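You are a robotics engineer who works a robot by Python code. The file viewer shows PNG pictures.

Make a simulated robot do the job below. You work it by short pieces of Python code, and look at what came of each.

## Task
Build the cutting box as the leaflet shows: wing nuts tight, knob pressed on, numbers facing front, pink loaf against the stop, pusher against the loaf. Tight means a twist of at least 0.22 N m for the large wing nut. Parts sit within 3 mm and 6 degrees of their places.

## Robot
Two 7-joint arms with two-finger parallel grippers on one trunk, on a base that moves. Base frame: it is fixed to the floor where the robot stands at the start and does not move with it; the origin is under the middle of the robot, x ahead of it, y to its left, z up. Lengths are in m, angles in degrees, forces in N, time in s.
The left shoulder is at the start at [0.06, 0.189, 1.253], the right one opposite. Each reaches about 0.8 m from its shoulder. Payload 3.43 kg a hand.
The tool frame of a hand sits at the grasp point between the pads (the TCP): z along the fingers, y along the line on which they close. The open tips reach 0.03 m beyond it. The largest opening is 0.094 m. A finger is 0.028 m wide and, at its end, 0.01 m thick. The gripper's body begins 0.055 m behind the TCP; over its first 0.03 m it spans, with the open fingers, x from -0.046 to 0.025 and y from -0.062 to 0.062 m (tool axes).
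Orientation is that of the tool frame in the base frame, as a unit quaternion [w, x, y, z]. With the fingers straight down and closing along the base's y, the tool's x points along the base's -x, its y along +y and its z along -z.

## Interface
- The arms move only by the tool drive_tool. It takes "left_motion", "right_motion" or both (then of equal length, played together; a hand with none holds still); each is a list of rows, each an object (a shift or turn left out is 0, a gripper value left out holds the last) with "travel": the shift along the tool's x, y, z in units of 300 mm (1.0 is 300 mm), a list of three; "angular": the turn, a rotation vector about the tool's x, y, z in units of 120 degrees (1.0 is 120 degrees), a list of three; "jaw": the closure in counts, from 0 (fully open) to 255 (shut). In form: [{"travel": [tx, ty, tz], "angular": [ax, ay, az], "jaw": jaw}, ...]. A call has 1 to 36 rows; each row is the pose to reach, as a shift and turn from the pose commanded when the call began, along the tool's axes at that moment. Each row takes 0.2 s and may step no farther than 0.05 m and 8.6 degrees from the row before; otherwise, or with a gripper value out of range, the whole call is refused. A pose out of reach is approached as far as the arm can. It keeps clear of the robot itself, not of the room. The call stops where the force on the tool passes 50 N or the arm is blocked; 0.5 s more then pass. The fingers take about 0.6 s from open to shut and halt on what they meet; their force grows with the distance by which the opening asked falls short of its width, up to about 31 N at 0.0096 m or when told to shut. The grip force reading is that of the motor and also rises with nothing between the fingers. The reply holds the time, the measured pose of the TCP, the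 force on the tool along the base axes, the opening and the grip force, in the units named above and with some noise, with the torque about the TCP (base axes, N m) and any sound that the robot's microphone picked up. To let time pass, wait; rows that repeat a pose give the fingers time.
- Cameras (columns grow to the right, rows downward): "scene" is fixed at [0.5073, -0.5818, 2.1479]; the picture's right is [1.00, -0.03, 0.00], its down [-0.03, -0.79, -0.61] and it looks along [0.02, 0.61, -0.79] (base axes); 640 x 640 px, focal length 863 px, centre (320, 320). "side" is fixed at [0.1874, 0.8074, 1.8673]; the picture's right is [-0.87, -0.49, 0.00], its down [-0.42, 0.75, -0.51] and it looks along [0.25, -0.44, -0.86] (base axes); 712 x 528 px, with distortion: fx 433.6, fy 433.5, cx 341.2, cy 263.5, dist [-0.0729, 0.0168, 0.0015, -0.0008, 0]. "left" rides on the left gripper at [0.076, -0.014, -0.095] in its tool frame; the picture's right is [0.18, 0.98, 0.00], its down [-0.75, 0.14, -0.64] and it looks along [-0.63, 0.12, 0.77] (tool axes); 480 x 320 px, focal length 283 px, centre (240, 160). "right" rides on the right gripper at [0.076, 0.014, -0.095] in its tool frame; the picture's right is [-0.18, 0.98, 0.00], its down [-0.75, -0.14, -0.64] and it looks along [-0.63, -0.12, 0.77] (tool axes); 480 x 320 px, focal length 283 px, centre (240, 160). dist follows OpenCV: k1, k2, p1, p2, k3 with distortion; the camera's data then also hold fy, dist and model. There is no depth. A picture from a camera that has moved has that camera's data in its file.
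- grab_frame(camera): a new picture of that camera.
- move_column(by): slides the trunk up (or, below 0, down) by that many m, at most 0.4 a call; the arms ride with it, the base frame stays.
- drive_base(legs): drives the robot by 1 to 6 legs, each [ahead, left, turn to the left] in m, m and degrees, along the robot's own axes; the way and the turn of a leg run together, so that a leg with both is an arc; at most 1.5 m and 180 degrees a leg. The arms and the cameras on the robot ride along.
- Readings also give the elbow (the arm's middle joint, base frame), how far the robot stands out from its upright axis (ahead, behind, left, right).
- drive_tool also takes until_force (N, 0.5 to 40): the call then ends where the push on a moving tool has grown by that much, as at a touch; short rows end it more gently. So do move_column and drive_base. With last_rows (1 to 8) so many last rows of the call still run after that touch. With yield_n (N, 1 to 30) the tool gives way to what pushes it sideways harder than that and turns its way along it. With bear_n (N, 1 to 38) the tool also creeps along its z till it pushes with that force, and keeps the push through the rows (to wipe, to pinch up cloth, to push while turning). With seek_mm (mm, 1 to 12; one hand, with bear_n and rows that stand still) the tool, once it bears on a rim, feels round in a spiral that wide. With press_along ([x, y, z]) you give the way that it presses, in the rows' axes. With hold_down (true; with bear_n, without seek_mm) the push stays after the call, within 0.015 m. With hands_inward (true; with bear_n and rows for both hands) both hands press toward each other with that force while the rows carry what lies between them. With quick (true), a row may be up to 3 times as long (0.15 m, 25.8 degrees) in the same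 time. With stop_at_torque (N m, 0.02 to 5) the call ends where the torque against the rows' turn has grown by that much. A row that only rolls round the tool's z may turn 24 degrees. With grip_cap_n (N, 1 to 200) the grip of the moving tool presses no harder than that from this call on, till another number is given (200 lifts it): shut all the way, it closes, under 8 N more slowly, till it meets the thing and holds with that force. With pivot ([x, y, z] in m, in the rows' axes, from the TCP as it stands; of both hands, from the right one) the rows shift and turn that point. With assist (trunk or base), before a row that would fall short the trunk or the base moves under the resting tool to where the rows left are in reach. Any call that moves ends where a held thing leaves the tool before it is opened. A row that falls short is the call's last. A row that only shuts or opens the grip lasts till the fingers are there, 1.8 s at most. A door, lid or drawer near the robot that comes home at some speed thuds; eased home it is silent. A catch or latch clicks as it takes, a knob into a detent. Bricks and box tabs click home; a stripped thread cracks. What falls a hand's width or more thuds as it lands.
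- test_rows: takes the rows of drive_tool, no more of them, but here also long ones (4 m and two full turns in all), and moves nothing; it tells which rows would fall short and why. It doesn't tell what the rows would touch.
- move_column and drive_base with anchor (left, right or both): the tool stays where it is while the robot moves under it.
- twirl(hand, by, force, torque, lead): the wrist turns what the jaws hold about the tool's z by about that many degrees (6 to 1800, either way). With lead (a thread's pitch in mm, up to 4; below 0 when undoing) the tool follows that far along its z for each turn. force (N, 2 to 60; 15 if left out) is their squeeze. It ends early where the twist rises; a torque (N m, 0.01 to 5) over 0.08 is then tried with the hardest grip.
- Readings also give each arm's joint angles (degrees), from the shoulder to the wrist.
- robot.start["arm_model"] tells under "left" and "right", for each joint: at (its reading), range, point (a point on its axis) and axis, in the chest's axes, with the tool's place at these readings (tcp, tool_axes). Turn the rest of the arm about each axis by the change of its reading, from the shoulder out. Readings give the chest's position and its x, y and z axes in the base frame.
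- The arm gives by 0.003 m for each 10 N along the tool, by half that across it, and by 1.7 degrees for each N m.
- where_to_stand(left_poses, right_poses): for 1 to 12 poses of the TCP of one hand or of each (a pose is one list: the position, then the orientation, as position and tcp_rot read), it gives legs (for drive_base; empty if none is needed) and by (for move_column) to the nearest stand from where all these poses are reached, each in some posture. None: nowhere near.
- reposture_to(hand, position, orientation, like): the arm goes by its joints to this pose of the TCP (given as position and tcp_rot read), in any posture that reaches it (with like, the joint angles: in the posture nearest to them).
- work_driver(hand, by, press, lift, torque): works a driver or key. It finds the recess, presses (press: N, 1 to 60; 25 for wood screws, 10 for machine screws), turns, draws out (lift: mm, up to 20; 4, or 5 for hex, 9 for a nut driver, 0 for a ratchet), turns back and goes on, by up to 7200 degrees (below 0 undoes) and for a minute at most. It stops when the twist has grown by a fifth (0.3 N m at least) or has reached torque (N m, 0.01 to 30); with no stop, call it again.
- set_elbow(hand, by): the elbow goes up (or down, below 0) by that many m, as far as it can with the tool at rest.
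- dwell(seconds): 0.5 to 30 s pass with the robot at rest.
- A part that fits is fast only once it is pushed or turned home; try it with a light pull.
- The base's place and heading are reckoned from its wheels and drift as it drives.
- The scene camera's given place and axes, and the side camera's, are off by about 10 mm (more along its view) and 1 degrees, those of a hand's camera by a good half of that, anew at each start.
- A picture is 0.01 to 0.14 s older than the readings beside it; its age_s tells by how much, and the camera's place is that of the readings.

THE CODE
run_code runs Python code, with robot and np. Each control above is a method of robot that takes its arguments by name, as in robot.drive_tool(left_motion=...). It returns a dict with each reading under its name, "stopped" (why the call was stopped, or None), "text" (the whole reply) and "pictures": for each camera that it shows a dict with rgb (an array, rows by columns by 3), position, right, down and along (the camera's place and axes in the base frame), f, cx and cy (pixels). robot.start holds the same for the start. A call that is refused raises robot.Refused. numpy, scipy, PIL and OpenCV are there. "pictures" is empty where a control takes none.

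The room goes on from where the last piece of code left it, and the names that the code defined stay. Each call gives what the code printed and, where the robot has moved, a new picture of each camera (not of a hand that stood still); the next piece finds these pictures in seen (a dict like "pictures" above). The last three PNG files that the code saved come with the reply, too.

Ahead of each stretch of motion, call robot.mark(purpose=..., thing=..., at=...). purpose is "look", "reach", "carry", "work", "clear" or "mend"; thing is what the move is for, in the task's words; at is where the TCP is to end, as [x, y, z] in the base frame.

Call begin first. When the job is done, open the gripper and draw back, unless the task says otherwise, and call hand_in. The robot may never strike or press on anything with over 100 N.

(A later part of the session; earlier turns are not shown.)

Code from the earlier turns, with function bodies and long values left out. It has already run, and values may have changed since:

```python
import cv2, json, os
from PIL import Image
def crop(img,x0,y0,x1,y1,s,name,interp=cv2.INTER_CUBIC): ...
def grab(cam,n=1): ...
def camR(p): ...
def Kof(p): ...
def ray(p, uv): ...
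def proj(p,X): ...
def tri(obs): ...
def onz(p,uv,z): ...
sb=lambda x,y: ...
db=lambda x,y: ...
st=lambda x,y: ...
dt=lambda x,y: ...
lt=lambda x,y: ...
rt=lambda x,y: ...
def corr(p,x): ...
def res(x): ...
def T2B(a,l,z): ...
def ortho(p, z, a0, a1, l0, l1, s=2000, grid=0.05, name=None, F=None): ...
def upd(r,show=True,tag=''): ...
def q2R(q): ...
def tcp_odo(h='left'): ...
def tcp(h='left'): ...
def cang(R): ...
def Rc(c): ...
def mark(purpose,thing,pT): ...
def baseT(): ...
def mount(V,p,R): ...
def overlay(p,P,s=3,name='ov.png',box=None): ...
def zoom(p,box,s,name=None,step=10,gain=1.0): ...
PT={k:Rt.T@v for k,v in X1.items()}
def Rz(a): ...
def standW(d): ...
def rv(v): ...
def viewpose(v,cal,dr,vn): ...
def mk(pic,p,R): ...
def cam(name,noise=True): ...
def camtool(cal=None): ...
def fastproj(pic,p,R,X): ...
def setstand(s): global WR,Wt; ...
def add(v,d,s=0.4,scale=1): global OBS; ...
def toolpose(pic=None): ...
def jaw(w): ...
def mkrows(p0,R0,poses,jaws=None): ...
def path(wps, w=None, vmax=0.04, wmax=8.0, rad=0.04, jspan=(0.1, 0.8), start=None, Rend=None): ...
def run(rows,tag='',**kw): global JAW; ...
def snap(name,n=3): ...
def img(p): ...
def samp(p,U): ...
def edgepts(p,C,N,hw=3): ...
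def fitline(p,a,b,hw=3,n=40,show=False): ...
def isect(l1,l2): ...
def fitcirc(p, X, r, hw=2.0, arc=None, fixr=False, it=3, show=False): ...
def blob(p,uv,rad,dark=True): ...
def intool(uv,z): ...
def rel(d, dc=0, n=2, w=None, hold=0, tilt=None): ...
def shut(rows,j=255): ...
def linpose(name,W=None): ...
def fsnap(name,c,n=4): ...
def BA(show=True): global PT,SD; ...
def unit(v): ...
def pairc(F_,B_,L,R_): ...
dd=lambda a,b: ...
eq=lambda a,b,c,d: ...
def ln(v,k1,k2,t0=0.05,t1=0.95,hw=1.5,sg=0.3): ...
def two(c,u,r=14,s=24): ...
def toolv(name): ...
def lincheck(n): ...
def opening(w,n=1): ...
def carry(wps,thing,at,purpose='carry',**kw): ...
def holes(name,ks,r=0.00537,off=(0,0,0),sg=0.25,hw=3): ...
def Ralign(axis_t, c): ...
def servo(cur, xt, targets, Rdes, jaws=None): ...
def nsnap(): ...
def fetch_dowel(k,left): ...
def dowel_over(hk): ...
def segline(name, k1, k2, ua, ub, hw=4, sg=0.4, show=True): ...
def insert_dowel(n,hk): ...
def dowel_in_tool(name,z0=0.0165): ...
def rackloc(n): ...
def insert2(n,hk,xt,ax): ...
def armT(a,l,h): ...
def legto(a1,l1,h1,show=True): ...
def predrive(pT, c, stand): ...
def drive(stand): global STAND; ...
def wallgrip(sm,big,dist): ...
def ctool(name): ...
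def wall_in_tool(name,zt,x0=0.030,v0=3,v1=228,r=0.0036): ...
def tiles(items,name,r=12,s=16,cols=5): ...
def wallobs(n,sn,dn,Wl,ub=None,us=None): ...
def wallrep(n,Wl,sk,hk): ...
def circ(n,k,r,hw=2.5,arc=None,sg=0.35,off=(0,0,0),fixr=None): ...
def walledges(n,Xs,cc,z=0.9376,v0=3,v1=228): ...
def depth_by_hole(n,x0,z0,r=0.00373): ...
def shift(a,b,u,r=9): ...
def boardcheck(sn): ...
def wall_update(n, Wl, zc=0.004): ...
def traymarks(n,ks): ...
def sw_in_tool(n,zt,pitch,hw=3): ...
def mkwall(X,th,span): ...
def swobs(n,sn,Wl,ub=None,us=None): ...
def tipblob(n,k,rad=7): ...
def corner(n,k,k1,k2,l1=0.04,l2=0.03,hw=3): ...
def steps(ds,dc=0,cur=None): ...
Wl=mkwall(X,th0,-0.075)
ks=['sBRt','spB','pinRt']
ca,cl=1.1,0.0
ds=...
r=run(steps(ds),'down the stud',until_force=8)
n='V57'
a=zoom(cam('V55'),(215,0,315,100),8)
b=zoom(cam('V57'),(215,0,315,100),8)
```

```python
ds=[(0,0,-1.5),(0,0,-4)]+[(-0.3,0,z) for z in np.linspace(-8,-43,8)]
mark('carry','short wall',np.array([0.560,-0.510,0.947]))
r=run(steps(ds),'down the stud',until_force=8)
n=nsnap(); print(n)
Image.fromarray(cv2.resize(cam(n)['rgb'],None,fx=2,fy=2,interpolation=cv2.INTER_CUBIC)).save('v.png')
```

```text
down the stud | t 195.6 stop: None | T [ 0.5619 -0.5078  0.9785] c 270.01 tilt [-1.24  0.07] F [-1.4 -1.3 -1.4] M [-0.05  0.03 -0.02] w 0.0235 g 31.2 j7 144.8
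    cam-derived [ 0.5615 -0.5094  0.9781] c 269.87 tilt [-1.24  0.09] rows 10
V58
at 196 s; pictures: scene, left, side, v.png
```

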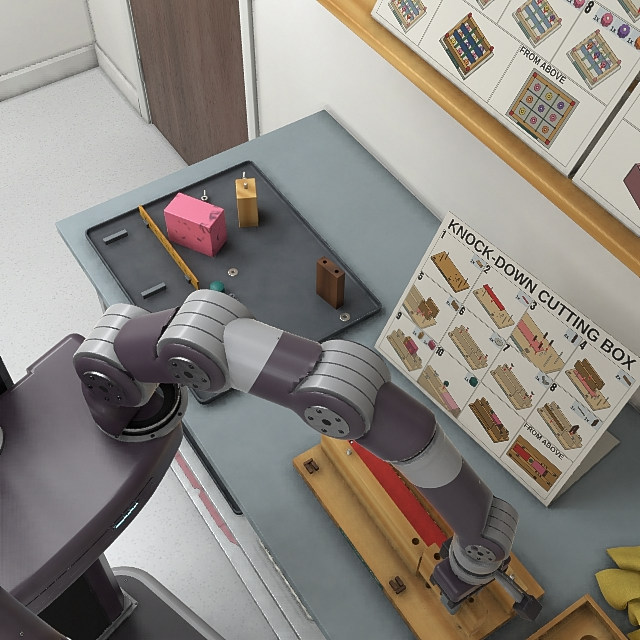

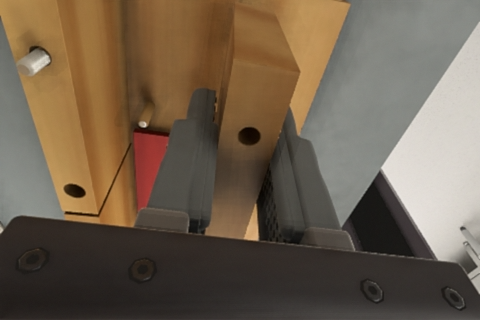

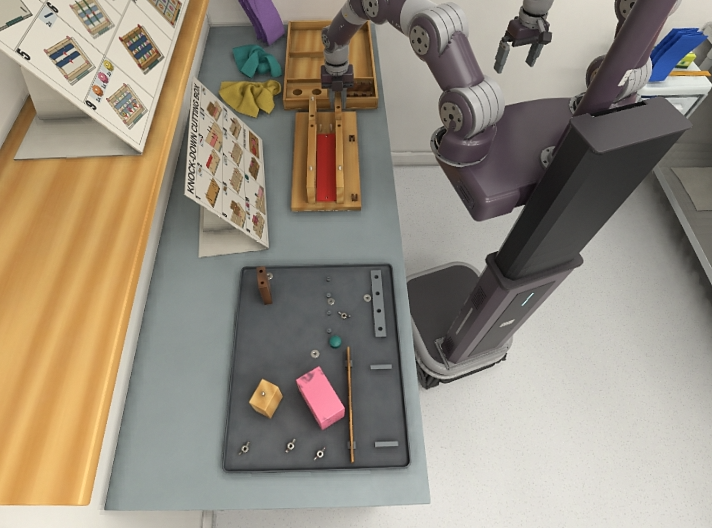

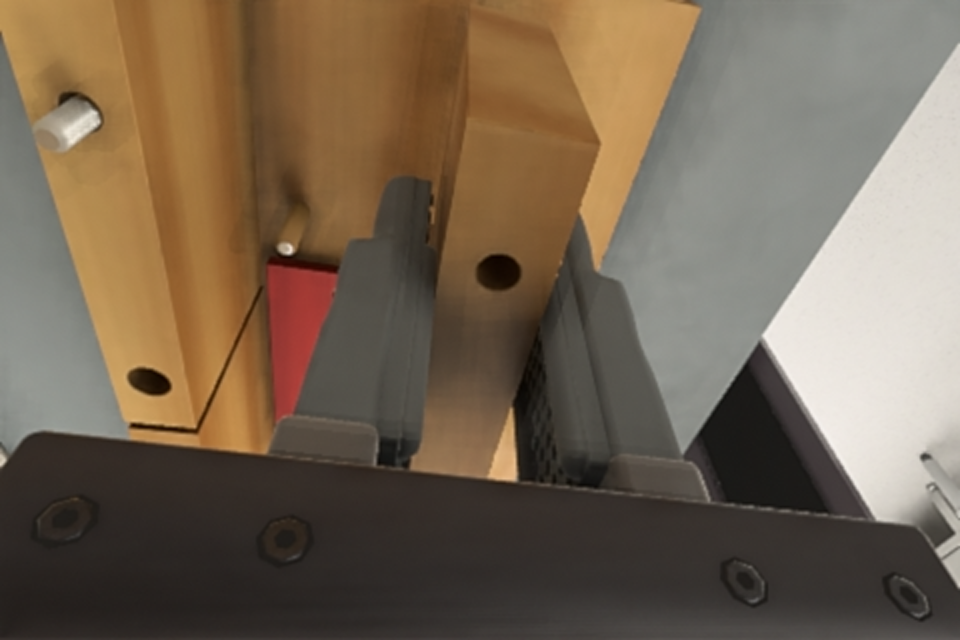

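```python
mark('carry','short wall',np.array([0.560,-0.510,0.946]))
r=run(rel([-0.0003,-0.0003,-0.0355],0,10),'seat wall',until_force=10)
n=nsnap(); print(n); p,R=toolpose(); print('foot',p+R@Wl['bot'])
Image.fromarray(cv2.resize(cam(n)['rgb'],None,fx=2,fy=2,interpolation=cv2.INTER_CUBIC)).save('v.png')
```

```text
seat wall | t 197.9 stop: None | T [ 0.5612 -0.5089  0.9479] c 270.01 tilt [-0.98  0.09] F [ 0.4 -1.9  5.7] M [ 0.05 -0.05  0.05] w 0.0235 g 30.7 j7 145.1
    cam-derived [ 0.5599 -0.5103  0.9464] c 269.94 tilt [-1.07  0.02] rows 10
V59
foot [ 0.5601 -0.5296  0.8827]
at 198 s; pictures: scene, left, side, v.png
```

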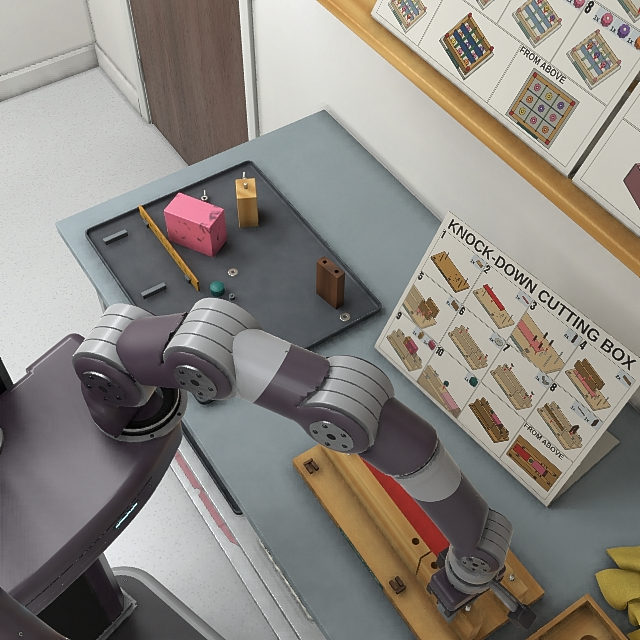

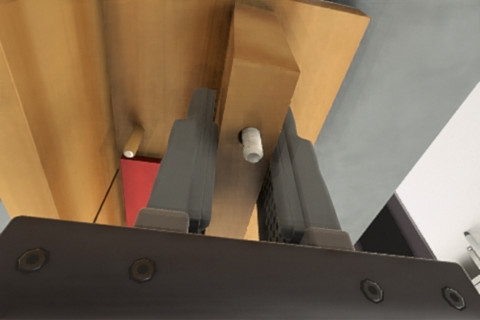

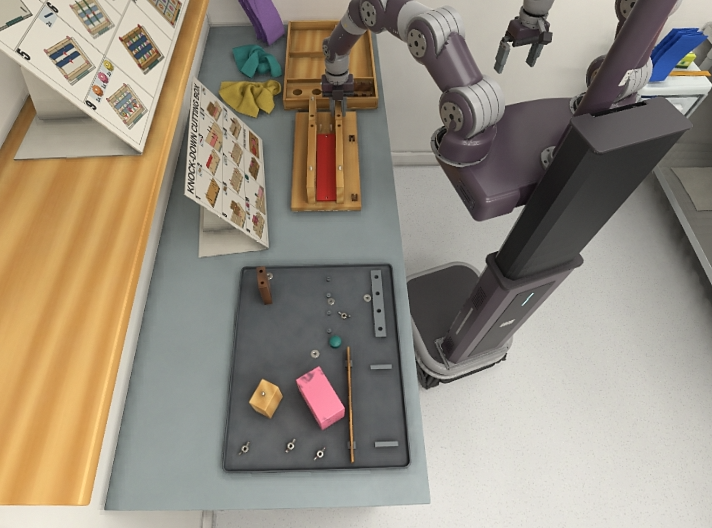

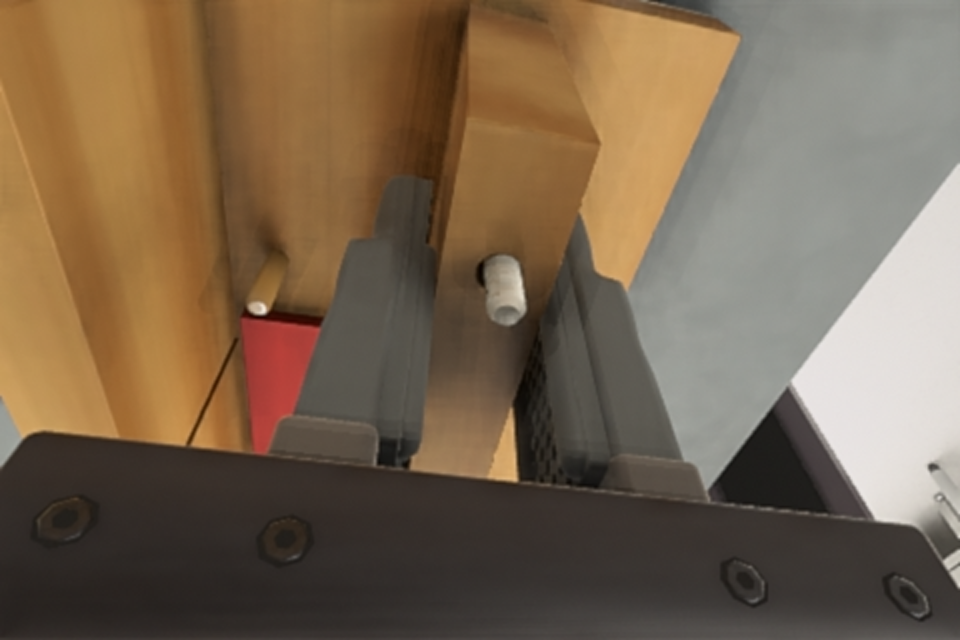

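```python
mark('clear','short wall',np.array([0.560,-0.510,1.03]))
run(opening(0.036),'open')
w1=PT['w1']; print(w1)
p,R=toolpose()
r=carry([(p[0],p[1],1.035,270),(w1[0],w1[1]-0.01,1.035,270),(w1[0],w1[1],0.930,270)],'washer',np.array([w1[0],w1[1],0.894]),purpose='reach',w=0.033,rad=0.05,jspan=(0.3,0.8))
n=nsnap(); print(n)
Image.fromarray(cv2.resize(cam(n)['rgb'],None,fx=3,fy=3,interpolation=cv2.INTER_CUBIC)).save('v.png')
```

```text
open | t 199.3 stop: None | T [ 0.5613 -0.5095  0.9478] c 269.91 tilt [-1.29  0.17] F [ 0.2 -0.3 -0.3] M [ 0.04 -0.    0.  ] w 0.0357 g 0.1 j7 145.0
    cam-derived [ 0.5594 -0.5111  0.9457] c 269.95 tilt [-1.33  0.21] rows 1
[0.6288 0.2655 0.8654]
reach washer | t 205.6 stop: None | T [0.63   0.2695 0.9253] c 270.11 tilt [ 0.02 -0.26] F [ 0.1 -0.4 -0.1] M [-0.    0.01  0.  ] w 0.0333 g 0.1 j7 41.4
    cam-derived [0.63   0.2688 0.9237] c 269.97 tilt [ 0.02 -0.31] rows 26
V60
at 206 s; pictures: scene, left, side, v.png
```

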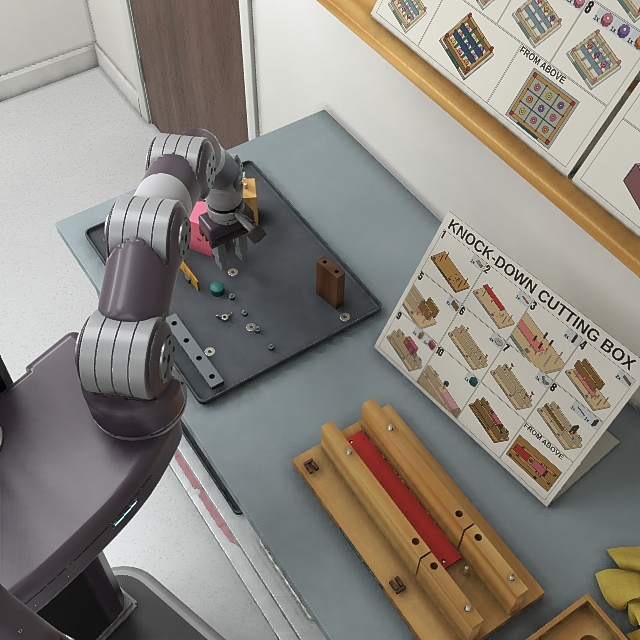

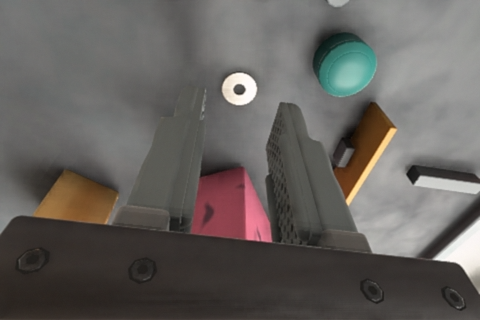

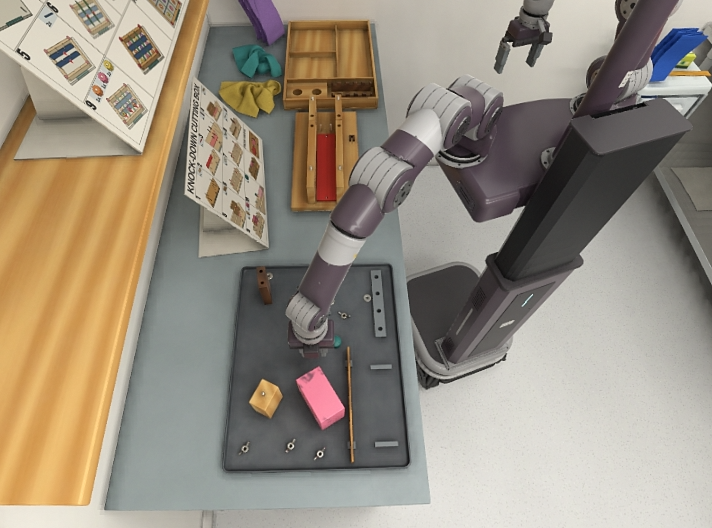

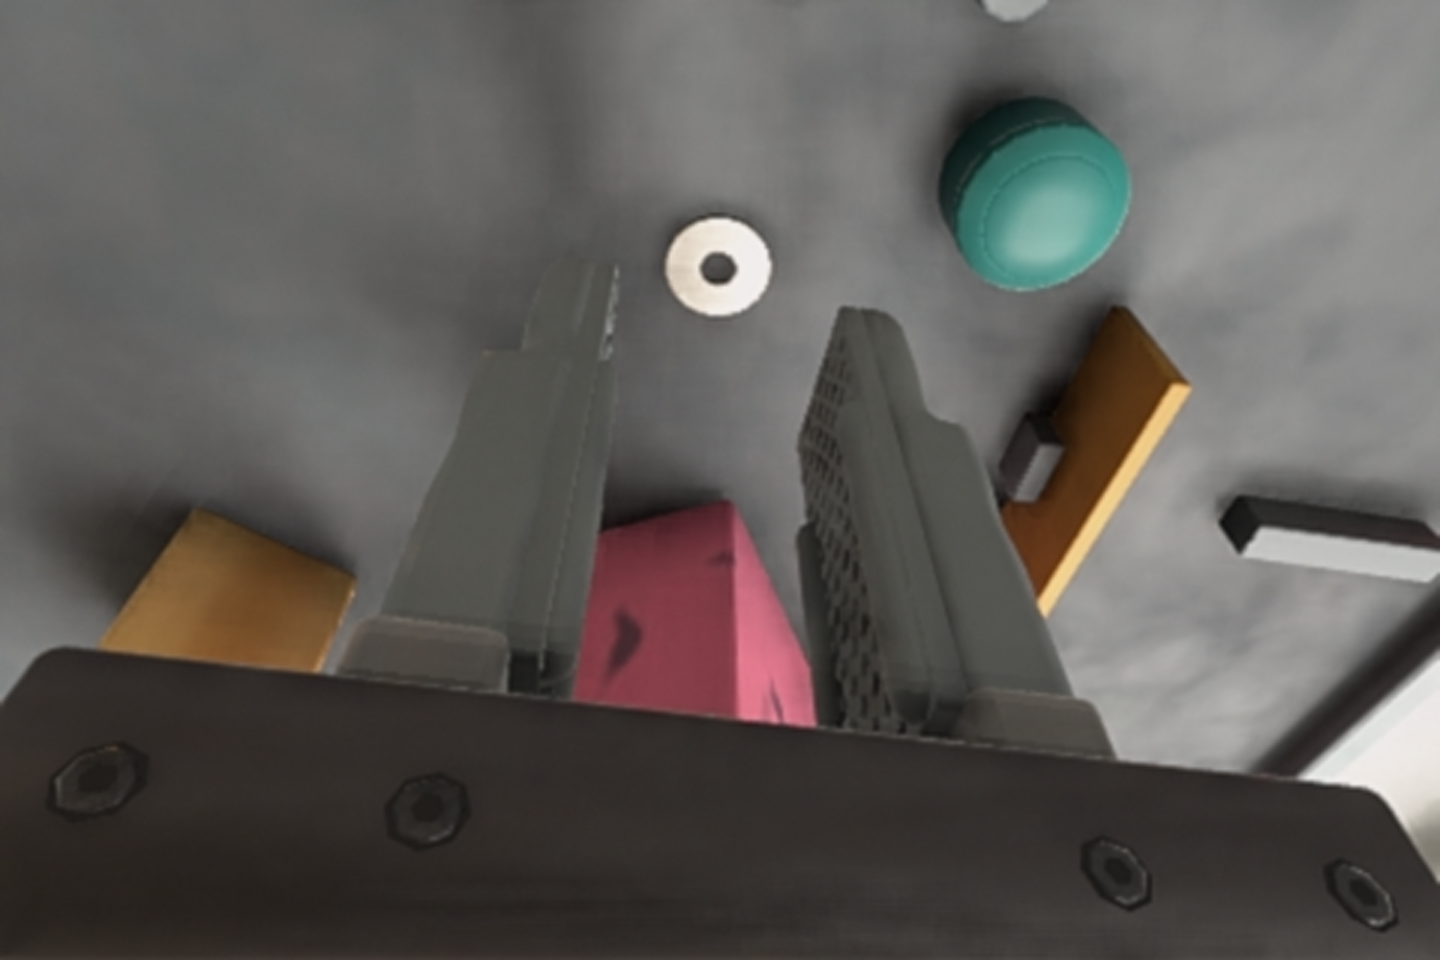

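```python
c=cam(n); X=onz(c,(239.5,88.7),0.8653); print(X)
u,X,rr=fitcirc(c,X,0.010,hw=4,show=True); u2,X2,r2=fitcirc(c,X,0.0033,hw=2.5,show=True)
p,R=toolv(n); print(p, R.T@(X-p))
fsnap('S60','scene'); zoom(cam('S60'),(370,200,640,510),4,'leaf.png',step=50)
```

```text
[0.6297 0.2655 0.8653]
circ [0.6296 0.266  0.8653] d 19.62 mm mad 0.05 mm
circ [0.6297 0.266  0.8653] d 6.66 mm mad 0.05 mm
[0.63   0.2688 0.9237] [0.0025 0.0004 0.0584]
at 206 s; pictures: leaf.png
```

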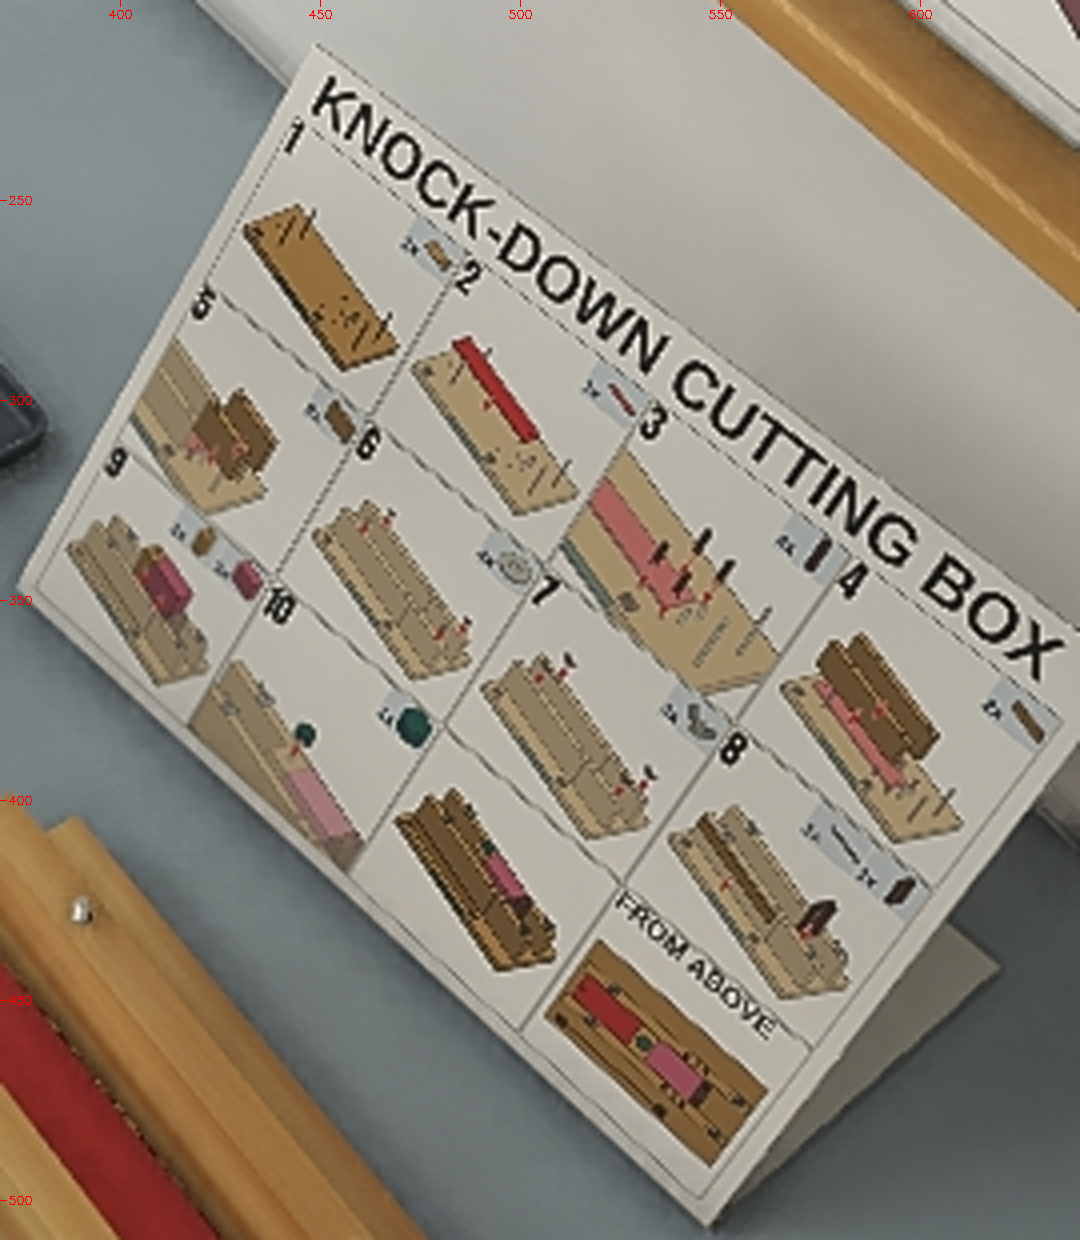

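```python
def down_to(d,ztot,slow=5,past=3,st=1.0,nfast=None,dc=0,tilt=(0,0,0),cur=None,w=None):
    # go d (mm, a/l) sideways on the way down to 'slow' mm over the expected touch (ztot mm below), then short steps
    p0,R0=cur or toolpose(); zf=ztot-slow; nf=nfast or max(2,int(np.ceil(zf/4.8)))
    poses=[]; tl=np.radians(tilt)
    for i in range(1,nf+1):
        t=min(1,i/max(1,nf-1)); t=1-(1-t)**2
        poses.append((p0+np.array([d[0]*t,d[1]*t,-zf*i/nf])*1e-3,rv(tl*t)@Rz(np.radians(dc*t))@R0))
    for z in np.arange(zf+st,ztot+past+1e-6,st): poses.append((p0+np.array([d[0],d[1],-z])*1e-3,poses[nf-1][1]))
    return mkrows(p0,R0,poses,None if w is None else [jaw(w)]*len(poses))
def level(R):  # rotation vector (deg) that sets the tool upright
    return np.degrees(np.cross(R[:,2],[0,0,-1.0]))
add(n,{'w1':u},0.3)
print(level(R))
mark('reach','washer',np.array([X[0],X[1],0.893]))
r=run(down_to((-0.4,-2.8),30.5,slow=4,past=3,tilt=level(R)),'down',until_force=3)
n=nsnap(); print(n)
Image.fromarray(cv2.resize(cam(n)['rgb'],None,fx=3,fy=3,interpolation=cv2.INTER_CUBIC)).save('v.png')
```

```text
[0.3129 0.022  0.    ]
down | t 208.3 stop: stopped in row 11 (left hand): the force on the tool changed by as much as was asked; the commanded pose now lies on the row's line, as far along as the tool got | T [0.6316 0.2659 0.8946] c 270.01 tilt [0.26 0.02] F [ 0.6 -0.6  1. ] M [-0.03  0.02  0.01] w 0.0333 g 0.1 j7 41.9
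    ["stopped in row 11 (left hand): the force on the tool changed by as much as was asked; the commanded pose now lies on the row's line, as far along as the tool got"]
    cam-derived [0.6307 0.2645 0.8933] c 270.04 tilt [ 0.19 -0.03] rows 13
V61
at 208 s; pictures: scene, left, side, v.png
```

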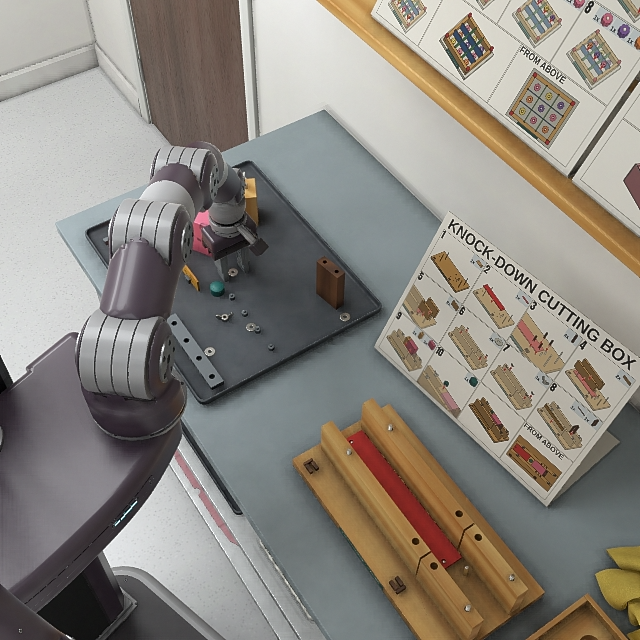

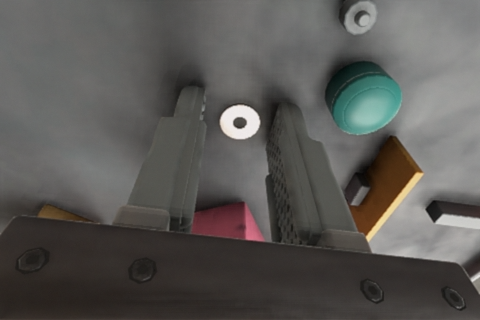

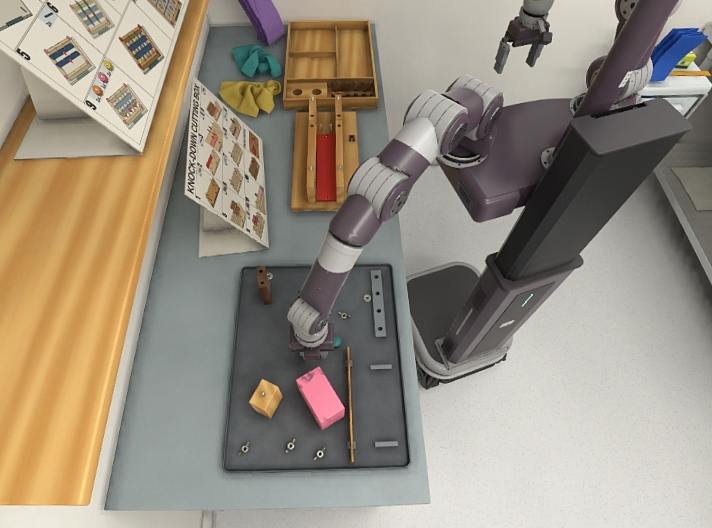

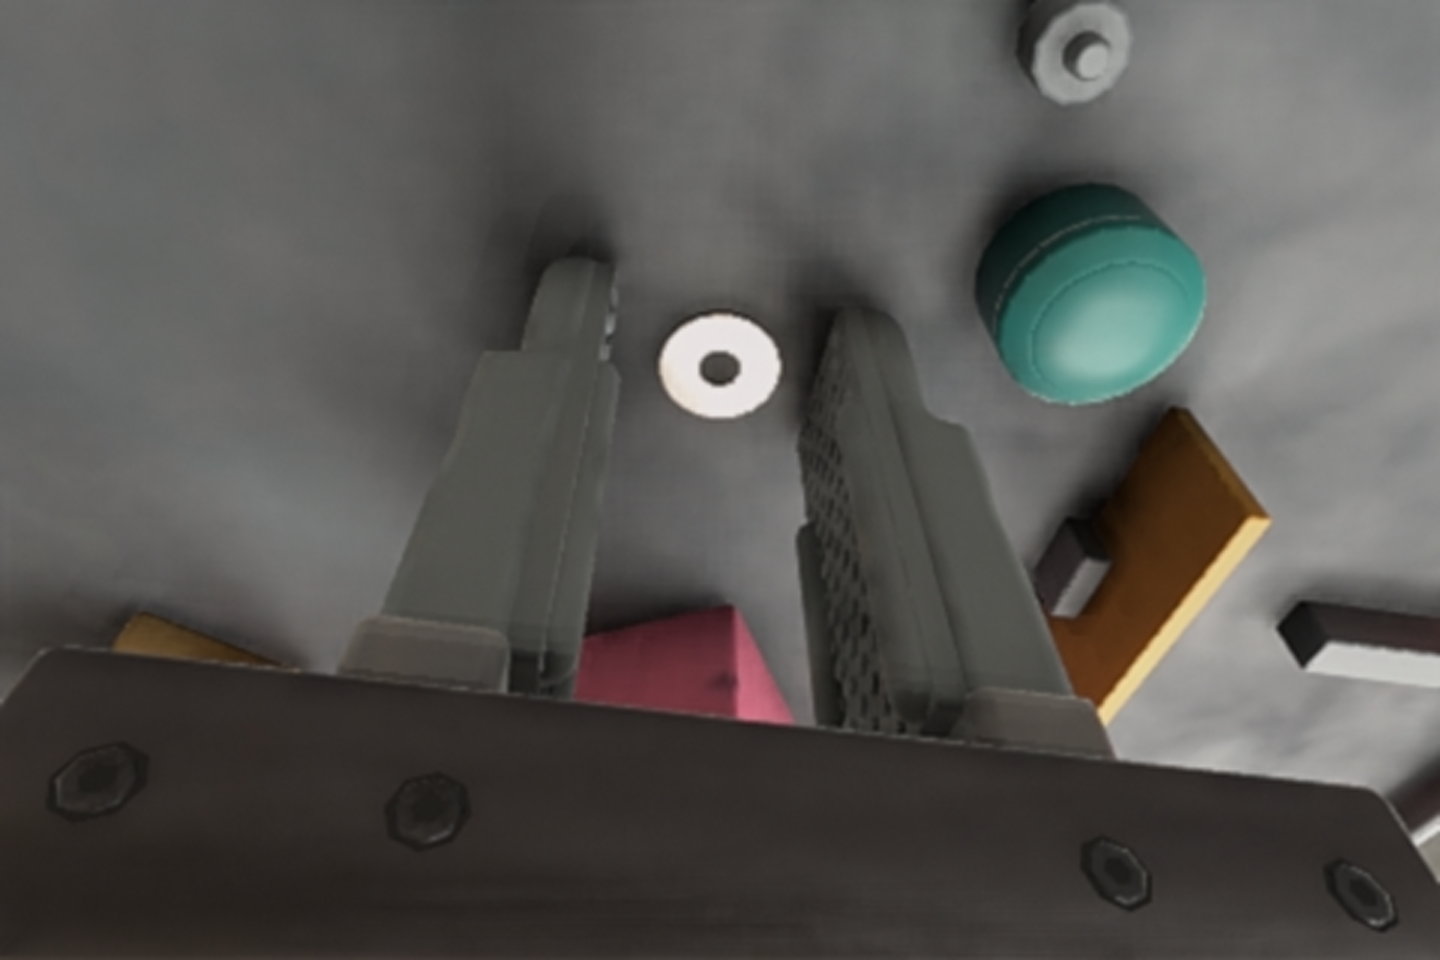

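```python
def disc_in_tool(n,zt,x0=0.0,y0=0.0,ro=0.0098,ri=0.0033,show=True):
    ct=ctool(n); u,X,r1=fitcirc(ct,[x0,y0,zt],ro,hw=5,show=show); u2,X2,r2=fitcirc(ct,X,ri,hw=2.5,show=show); return X2
disc_in_tool(n,0.028)
SH=[{'travel':[0,0,0],'angular':[0,0,0],'jaw':255}]
r=run(SH,'grip washer',grip_cap_n=12)
n=nsnap(); print(n); Xw=disc_in_tool(n,0.028)
zoom(cam(n),(170,60,320,170),8,'v.png')
```

```text
circ [-0.0002  0.001   0.028 ] d 19.56 mm mad 0.05 mm
circ [-0.0003  0.001   0.028 ] d 6.64 mm mad 0.05 mm
grip washer | t 209.8 stop: None | T [0.6305 0.2646 0.8949] c 269.91 tilt [-0.04 -0.16] F [-0.5  0.8  0. ] M [-0.04  0.01 -0.01] w 0.0187 g 12.1 j7 41.9
    cam-derived [0.6298 0.2644 0.8942] c 269.97 tilt [-0.04 -0.24] rows 1
V62
circ [0.0003 0.0001 0.028 ] d 19.53 mm mad 0.07 mm
circ [ 0.0002 -0.      0.028 ] d 6.59 mm mad 0.06 mm
at 210 s; pictures: scene, left, side, v.png
```

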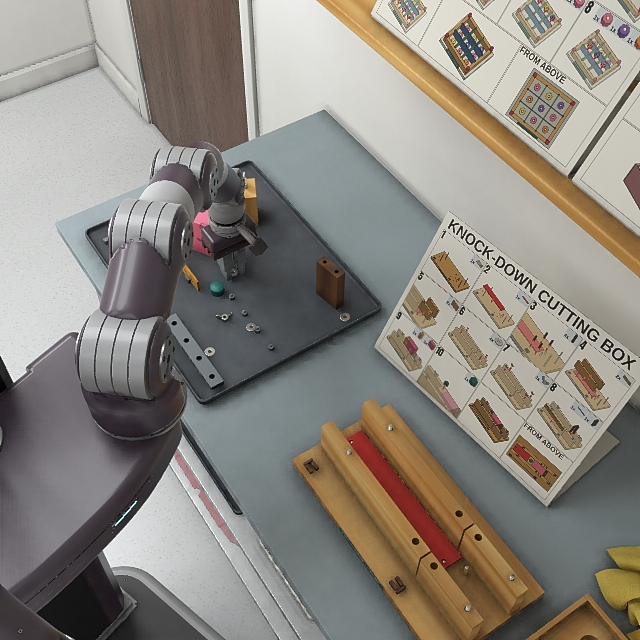

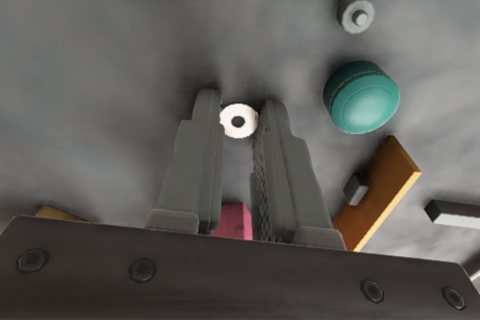

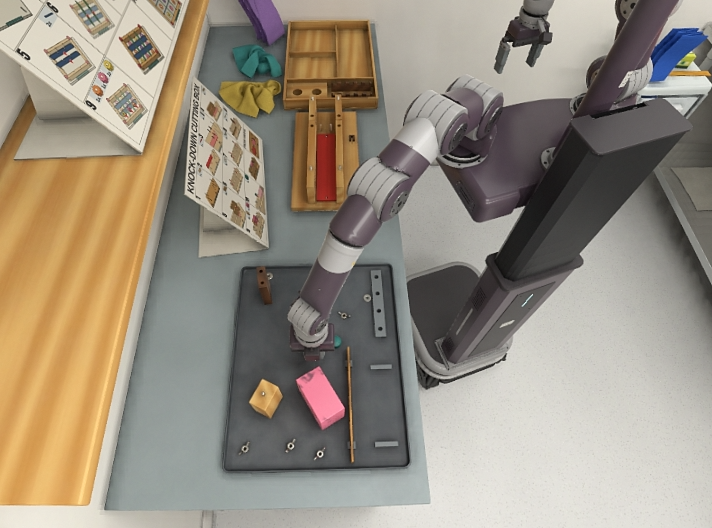

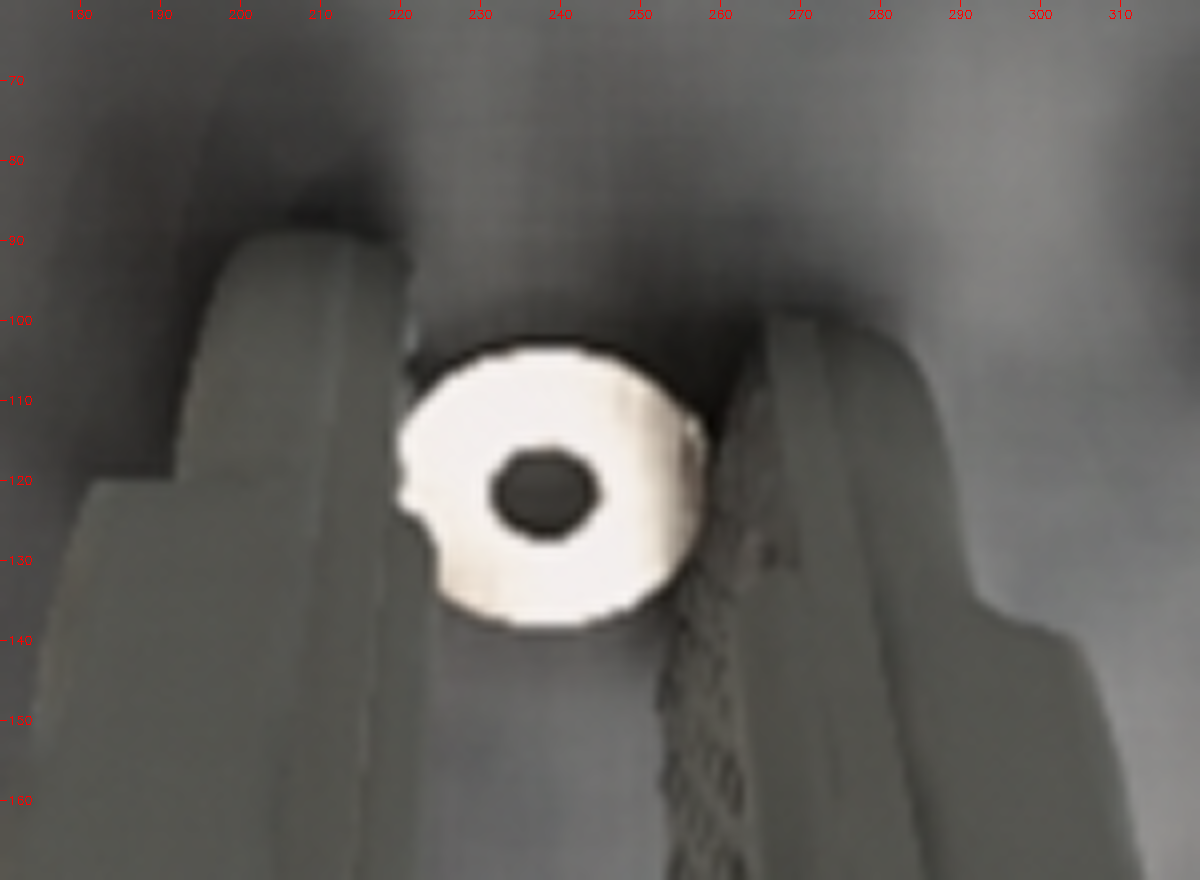

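```python
s=PT['sBLt']; p,R=toolpose()
r=carry([(p[0],p[1],1.03,270),(s[0],s[1]+0.05,1.03,270),(s[0],s[1]+0.010,1.012,270)],'washer',np.array([s[0],s[1],0.988]),rad=0.05)
n=nsnap(); print(n); Xw=disc_in_tool(n,0.028)
Image.fromarray(cv2.resize(cam(n)['rgb'],None,fx=3,fy=3,interpolation=cv2.INTER_CUBIC)).save('v.png')
tiles([(n,proj(cam(n),PT[k])[0]) for k in ['sBLt','sFLt']],'t.png',cols=2,r=14,s=20)
```

```text
carry washer | t 214.3 stop: None | T [ 0.6418 -0.2243  1.0099] c 270.01 tilt [0.34 0.33] F [ 0.3 -0.1  0.6] M [-0.   -0.01 -0.03] w 0.0187 g 12.4 j7 110.3
    cam-derived [ 0.641  -0.2257  1.0089] c 270.03 tilt [0.44 0.28] rows 18
V63
circ [0.0002 0.0001 0.028 ] d 19.31 mm mad 0.09 mm
circ [0.0003 0.0001 0.028 ] d 7.02 mm mad 0.08 mm
at 214 s; pictures: scene, left, side, v.png, t.png
```

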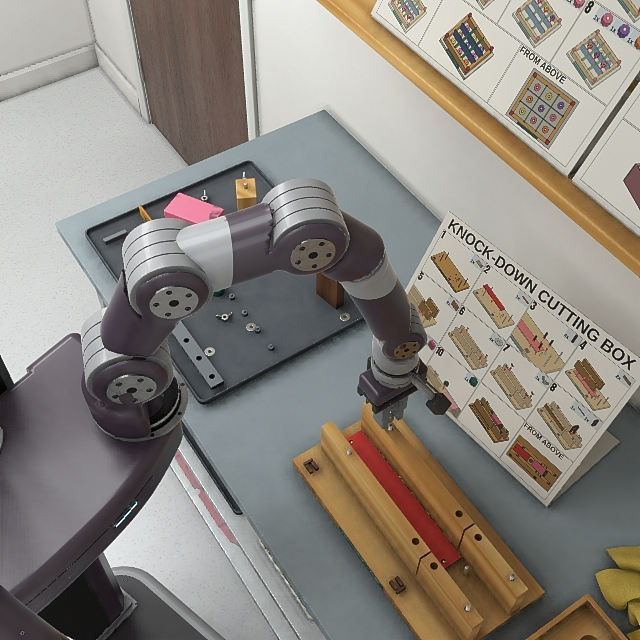

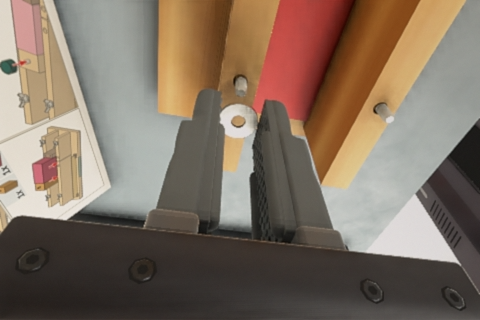

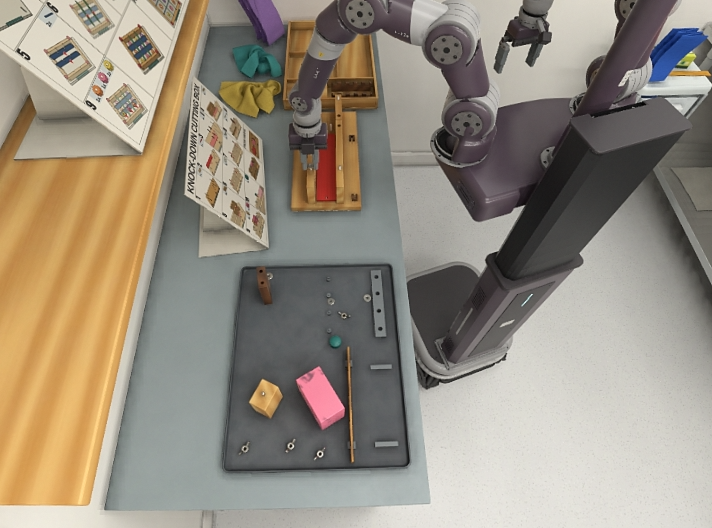

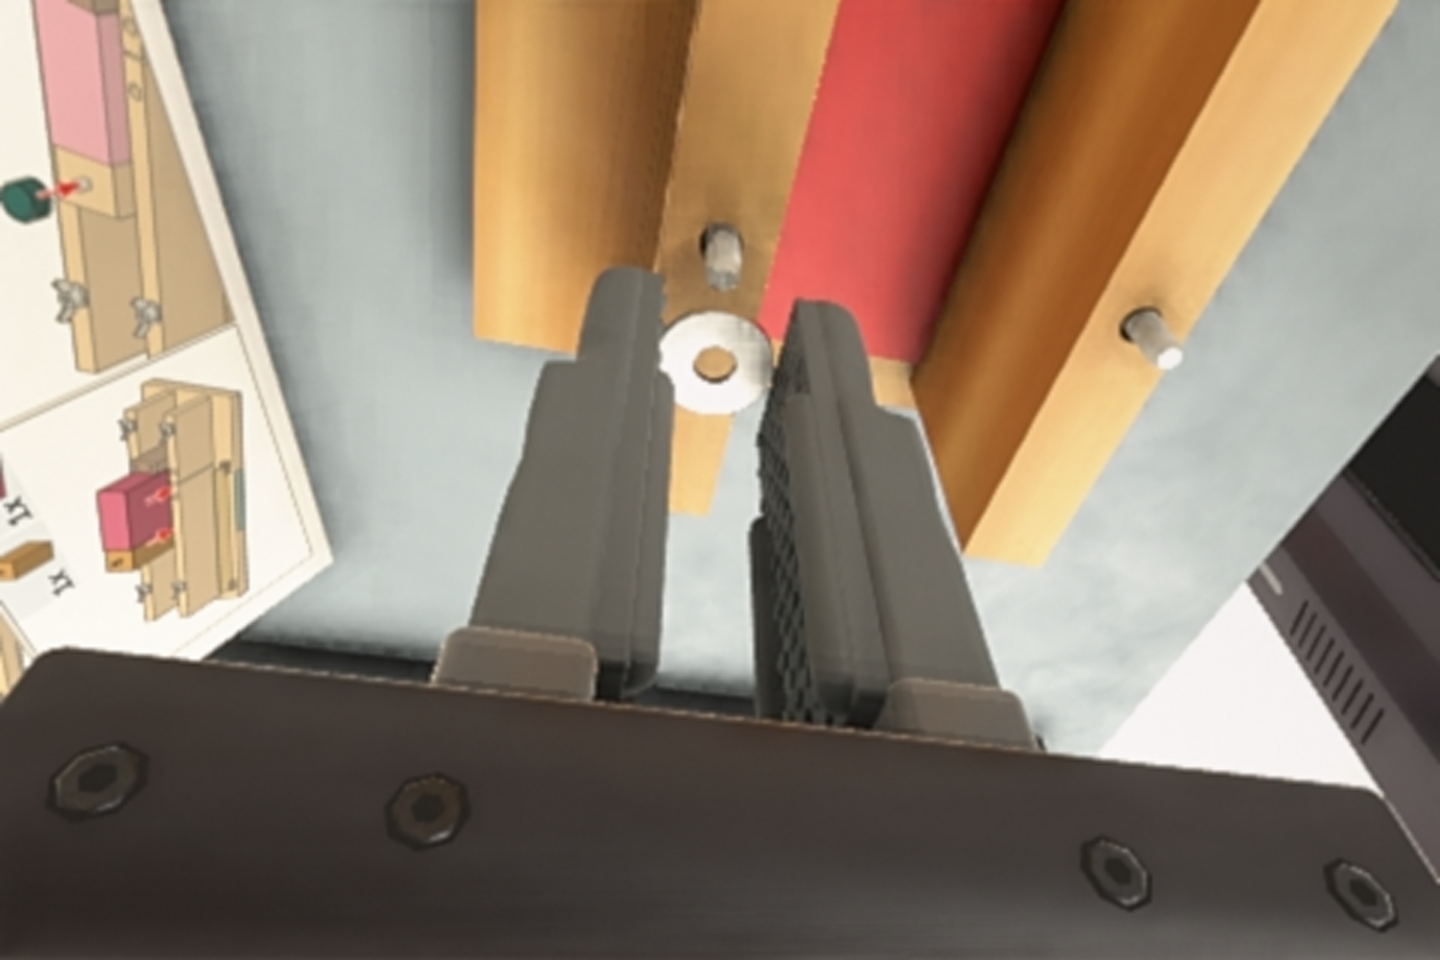

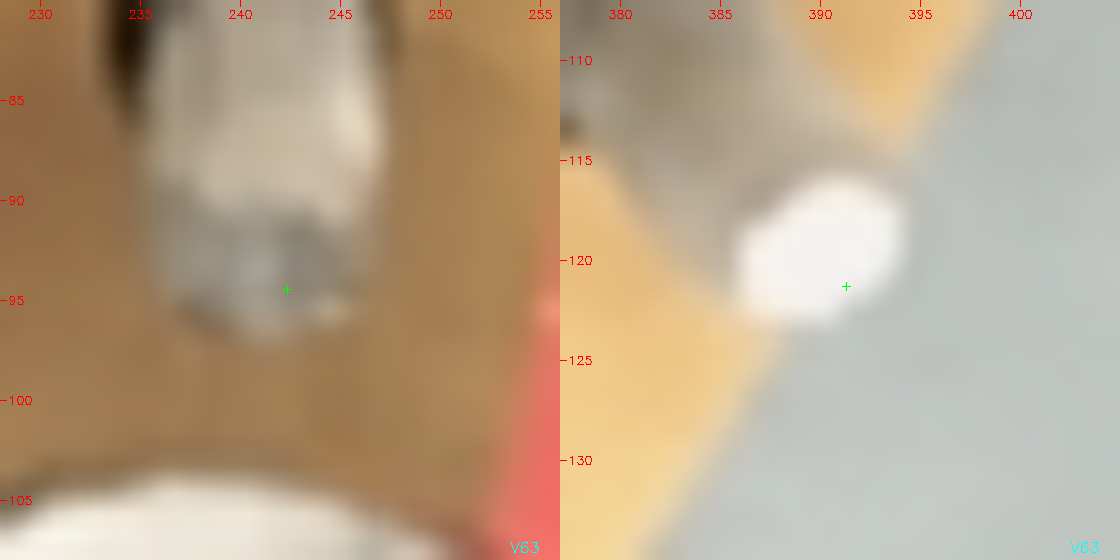

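```python
add(n,{'sBLt':(241.3,93.8),'sFLt':(390.0,119.6)},0.35)
print(proj(cam(n),PT['c_BL']),[k for k in PT if not k[0] in 'bs' or len(k)<5])
BA(show=False)
segline(n,'c_BL','c_BR',('v',5),('v',105)); segline(n,'c_BL','c_FL',162,188)
BA(show=False)
p,R=toolv(n); xw=np.array([0.0003,0.0001,0.030]); print(p,np.degrees(R[:2,2]),'washer - stud',(p+R@xw-PT['sBLt'])*1e3)
print(proj(cam(n),PT['sBLt']),proj(cam(n),PT['sFLt']))
zoom(cam(n),(0,0,120,240),5,'lf.png',step=50)
```

```text
[[158.5466 113.0649]] ['LW1big', 'LW1sm', 'LW2big', 'LW2sm', 'SW1big', 'SW1sm', 'SW2big', 'SW2sm', 'c_BL', 'c_BR', 'c_FL', 'c_FR', 'g1', 'g2', 'g3', 'h_BL', 'h_BR', 'h_FL', 'h_FR', 'knob', 'linBR', 'linFR', 'linL', 'linR', 'loafA', 'loafB', 'loafC', 'loafD', 'nut1', 'nut2', 'nut3', 'pinL', 'pinR', 'pushpin', 'sBLb', 'sBLt', 'sBRb', 'sBRt', 'sFLb', 'sFLt', 'sFRb', 'sFRt', 'w1', 'w2', 'w3', 'w4', 'l6L', 'l6R', 'l7L', 'l7R', 'l8L', 'l8R', 'l9L', 'l9R', 'dw1', 'dw2', 'dw3', 'dw4', 'rkFL', 'rkFR', 'spB', 'spF', 'rdw4', 'rdw3', 'rdw2', 'rdw1', 'pinRt', 'L2big', 'L2sm', 'dFL', 'dFR', 'dBL', 'dBR', 'bV31', 'sV31', 'lfR', 'bV32', 'bV33', 'bV38', 'bV39', 'bV40', 'bV41', 'bV42', 'WF', 'WB', 'bV47', 'sV47', 'bV48', 'sV48', 'XB', 'sV54']
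line mad 0.12 g 36.1
line mad 0.15 g 19.7
[ 0.6404 -0.2254  1.0093] [0.3812 0.2864] washer - stud [-0.2964  9.1104  9.7991]
[[241.2607  93.5366]] [[390.0127 119.9352]]
at 214 s; pictures: lf.png
```

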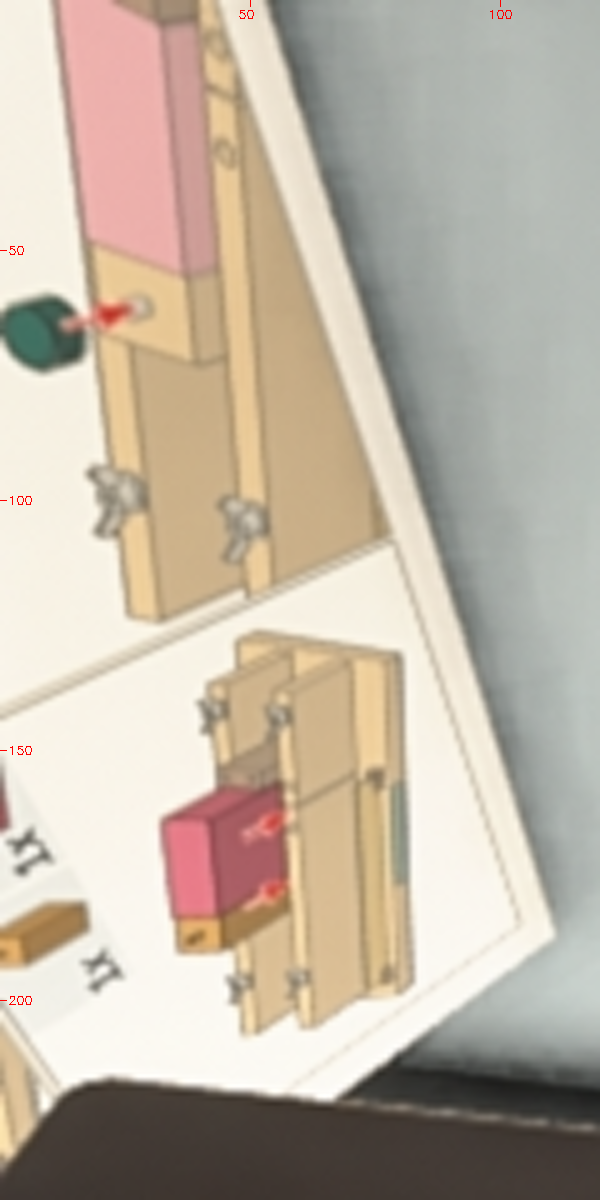

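```python
mark('carry','washer',PT['sBLt']+[0,0,0.018])
r=run(steps([(0.1,-3,-1.2),(0.25,-7,-3.2),(0.3,-9.1,-5.5),(0.3,-9.1,-7.5)]),'over stud',until_force=3)
n=nsnap(); print(n)
zoom(cam(n),(200,80,280,150),12,'v.png')
tiles([(n,proj(cam(n),PT[k])[0]) for k in ['sBLt','sFLt']],'t.png',cols=2,r=14,s=20)
```

```text
over stud | t 215.6 stop: None | T [ 0.6416 -0.2333  1.0032] c 270.02 tilt [0.34 0.33] F [-0.1  0.4  0.2] M [-0.04 -0.03 -0.04] w 0.0187 g 11.3 j7 111.7
    cam-derived [ 0.6399 -0.2343  1.0018] c 269.97 tilt [0.37 0.36] rows 4
V64
at 216 s; pictures: scene, left, side, v.png, t.png
```

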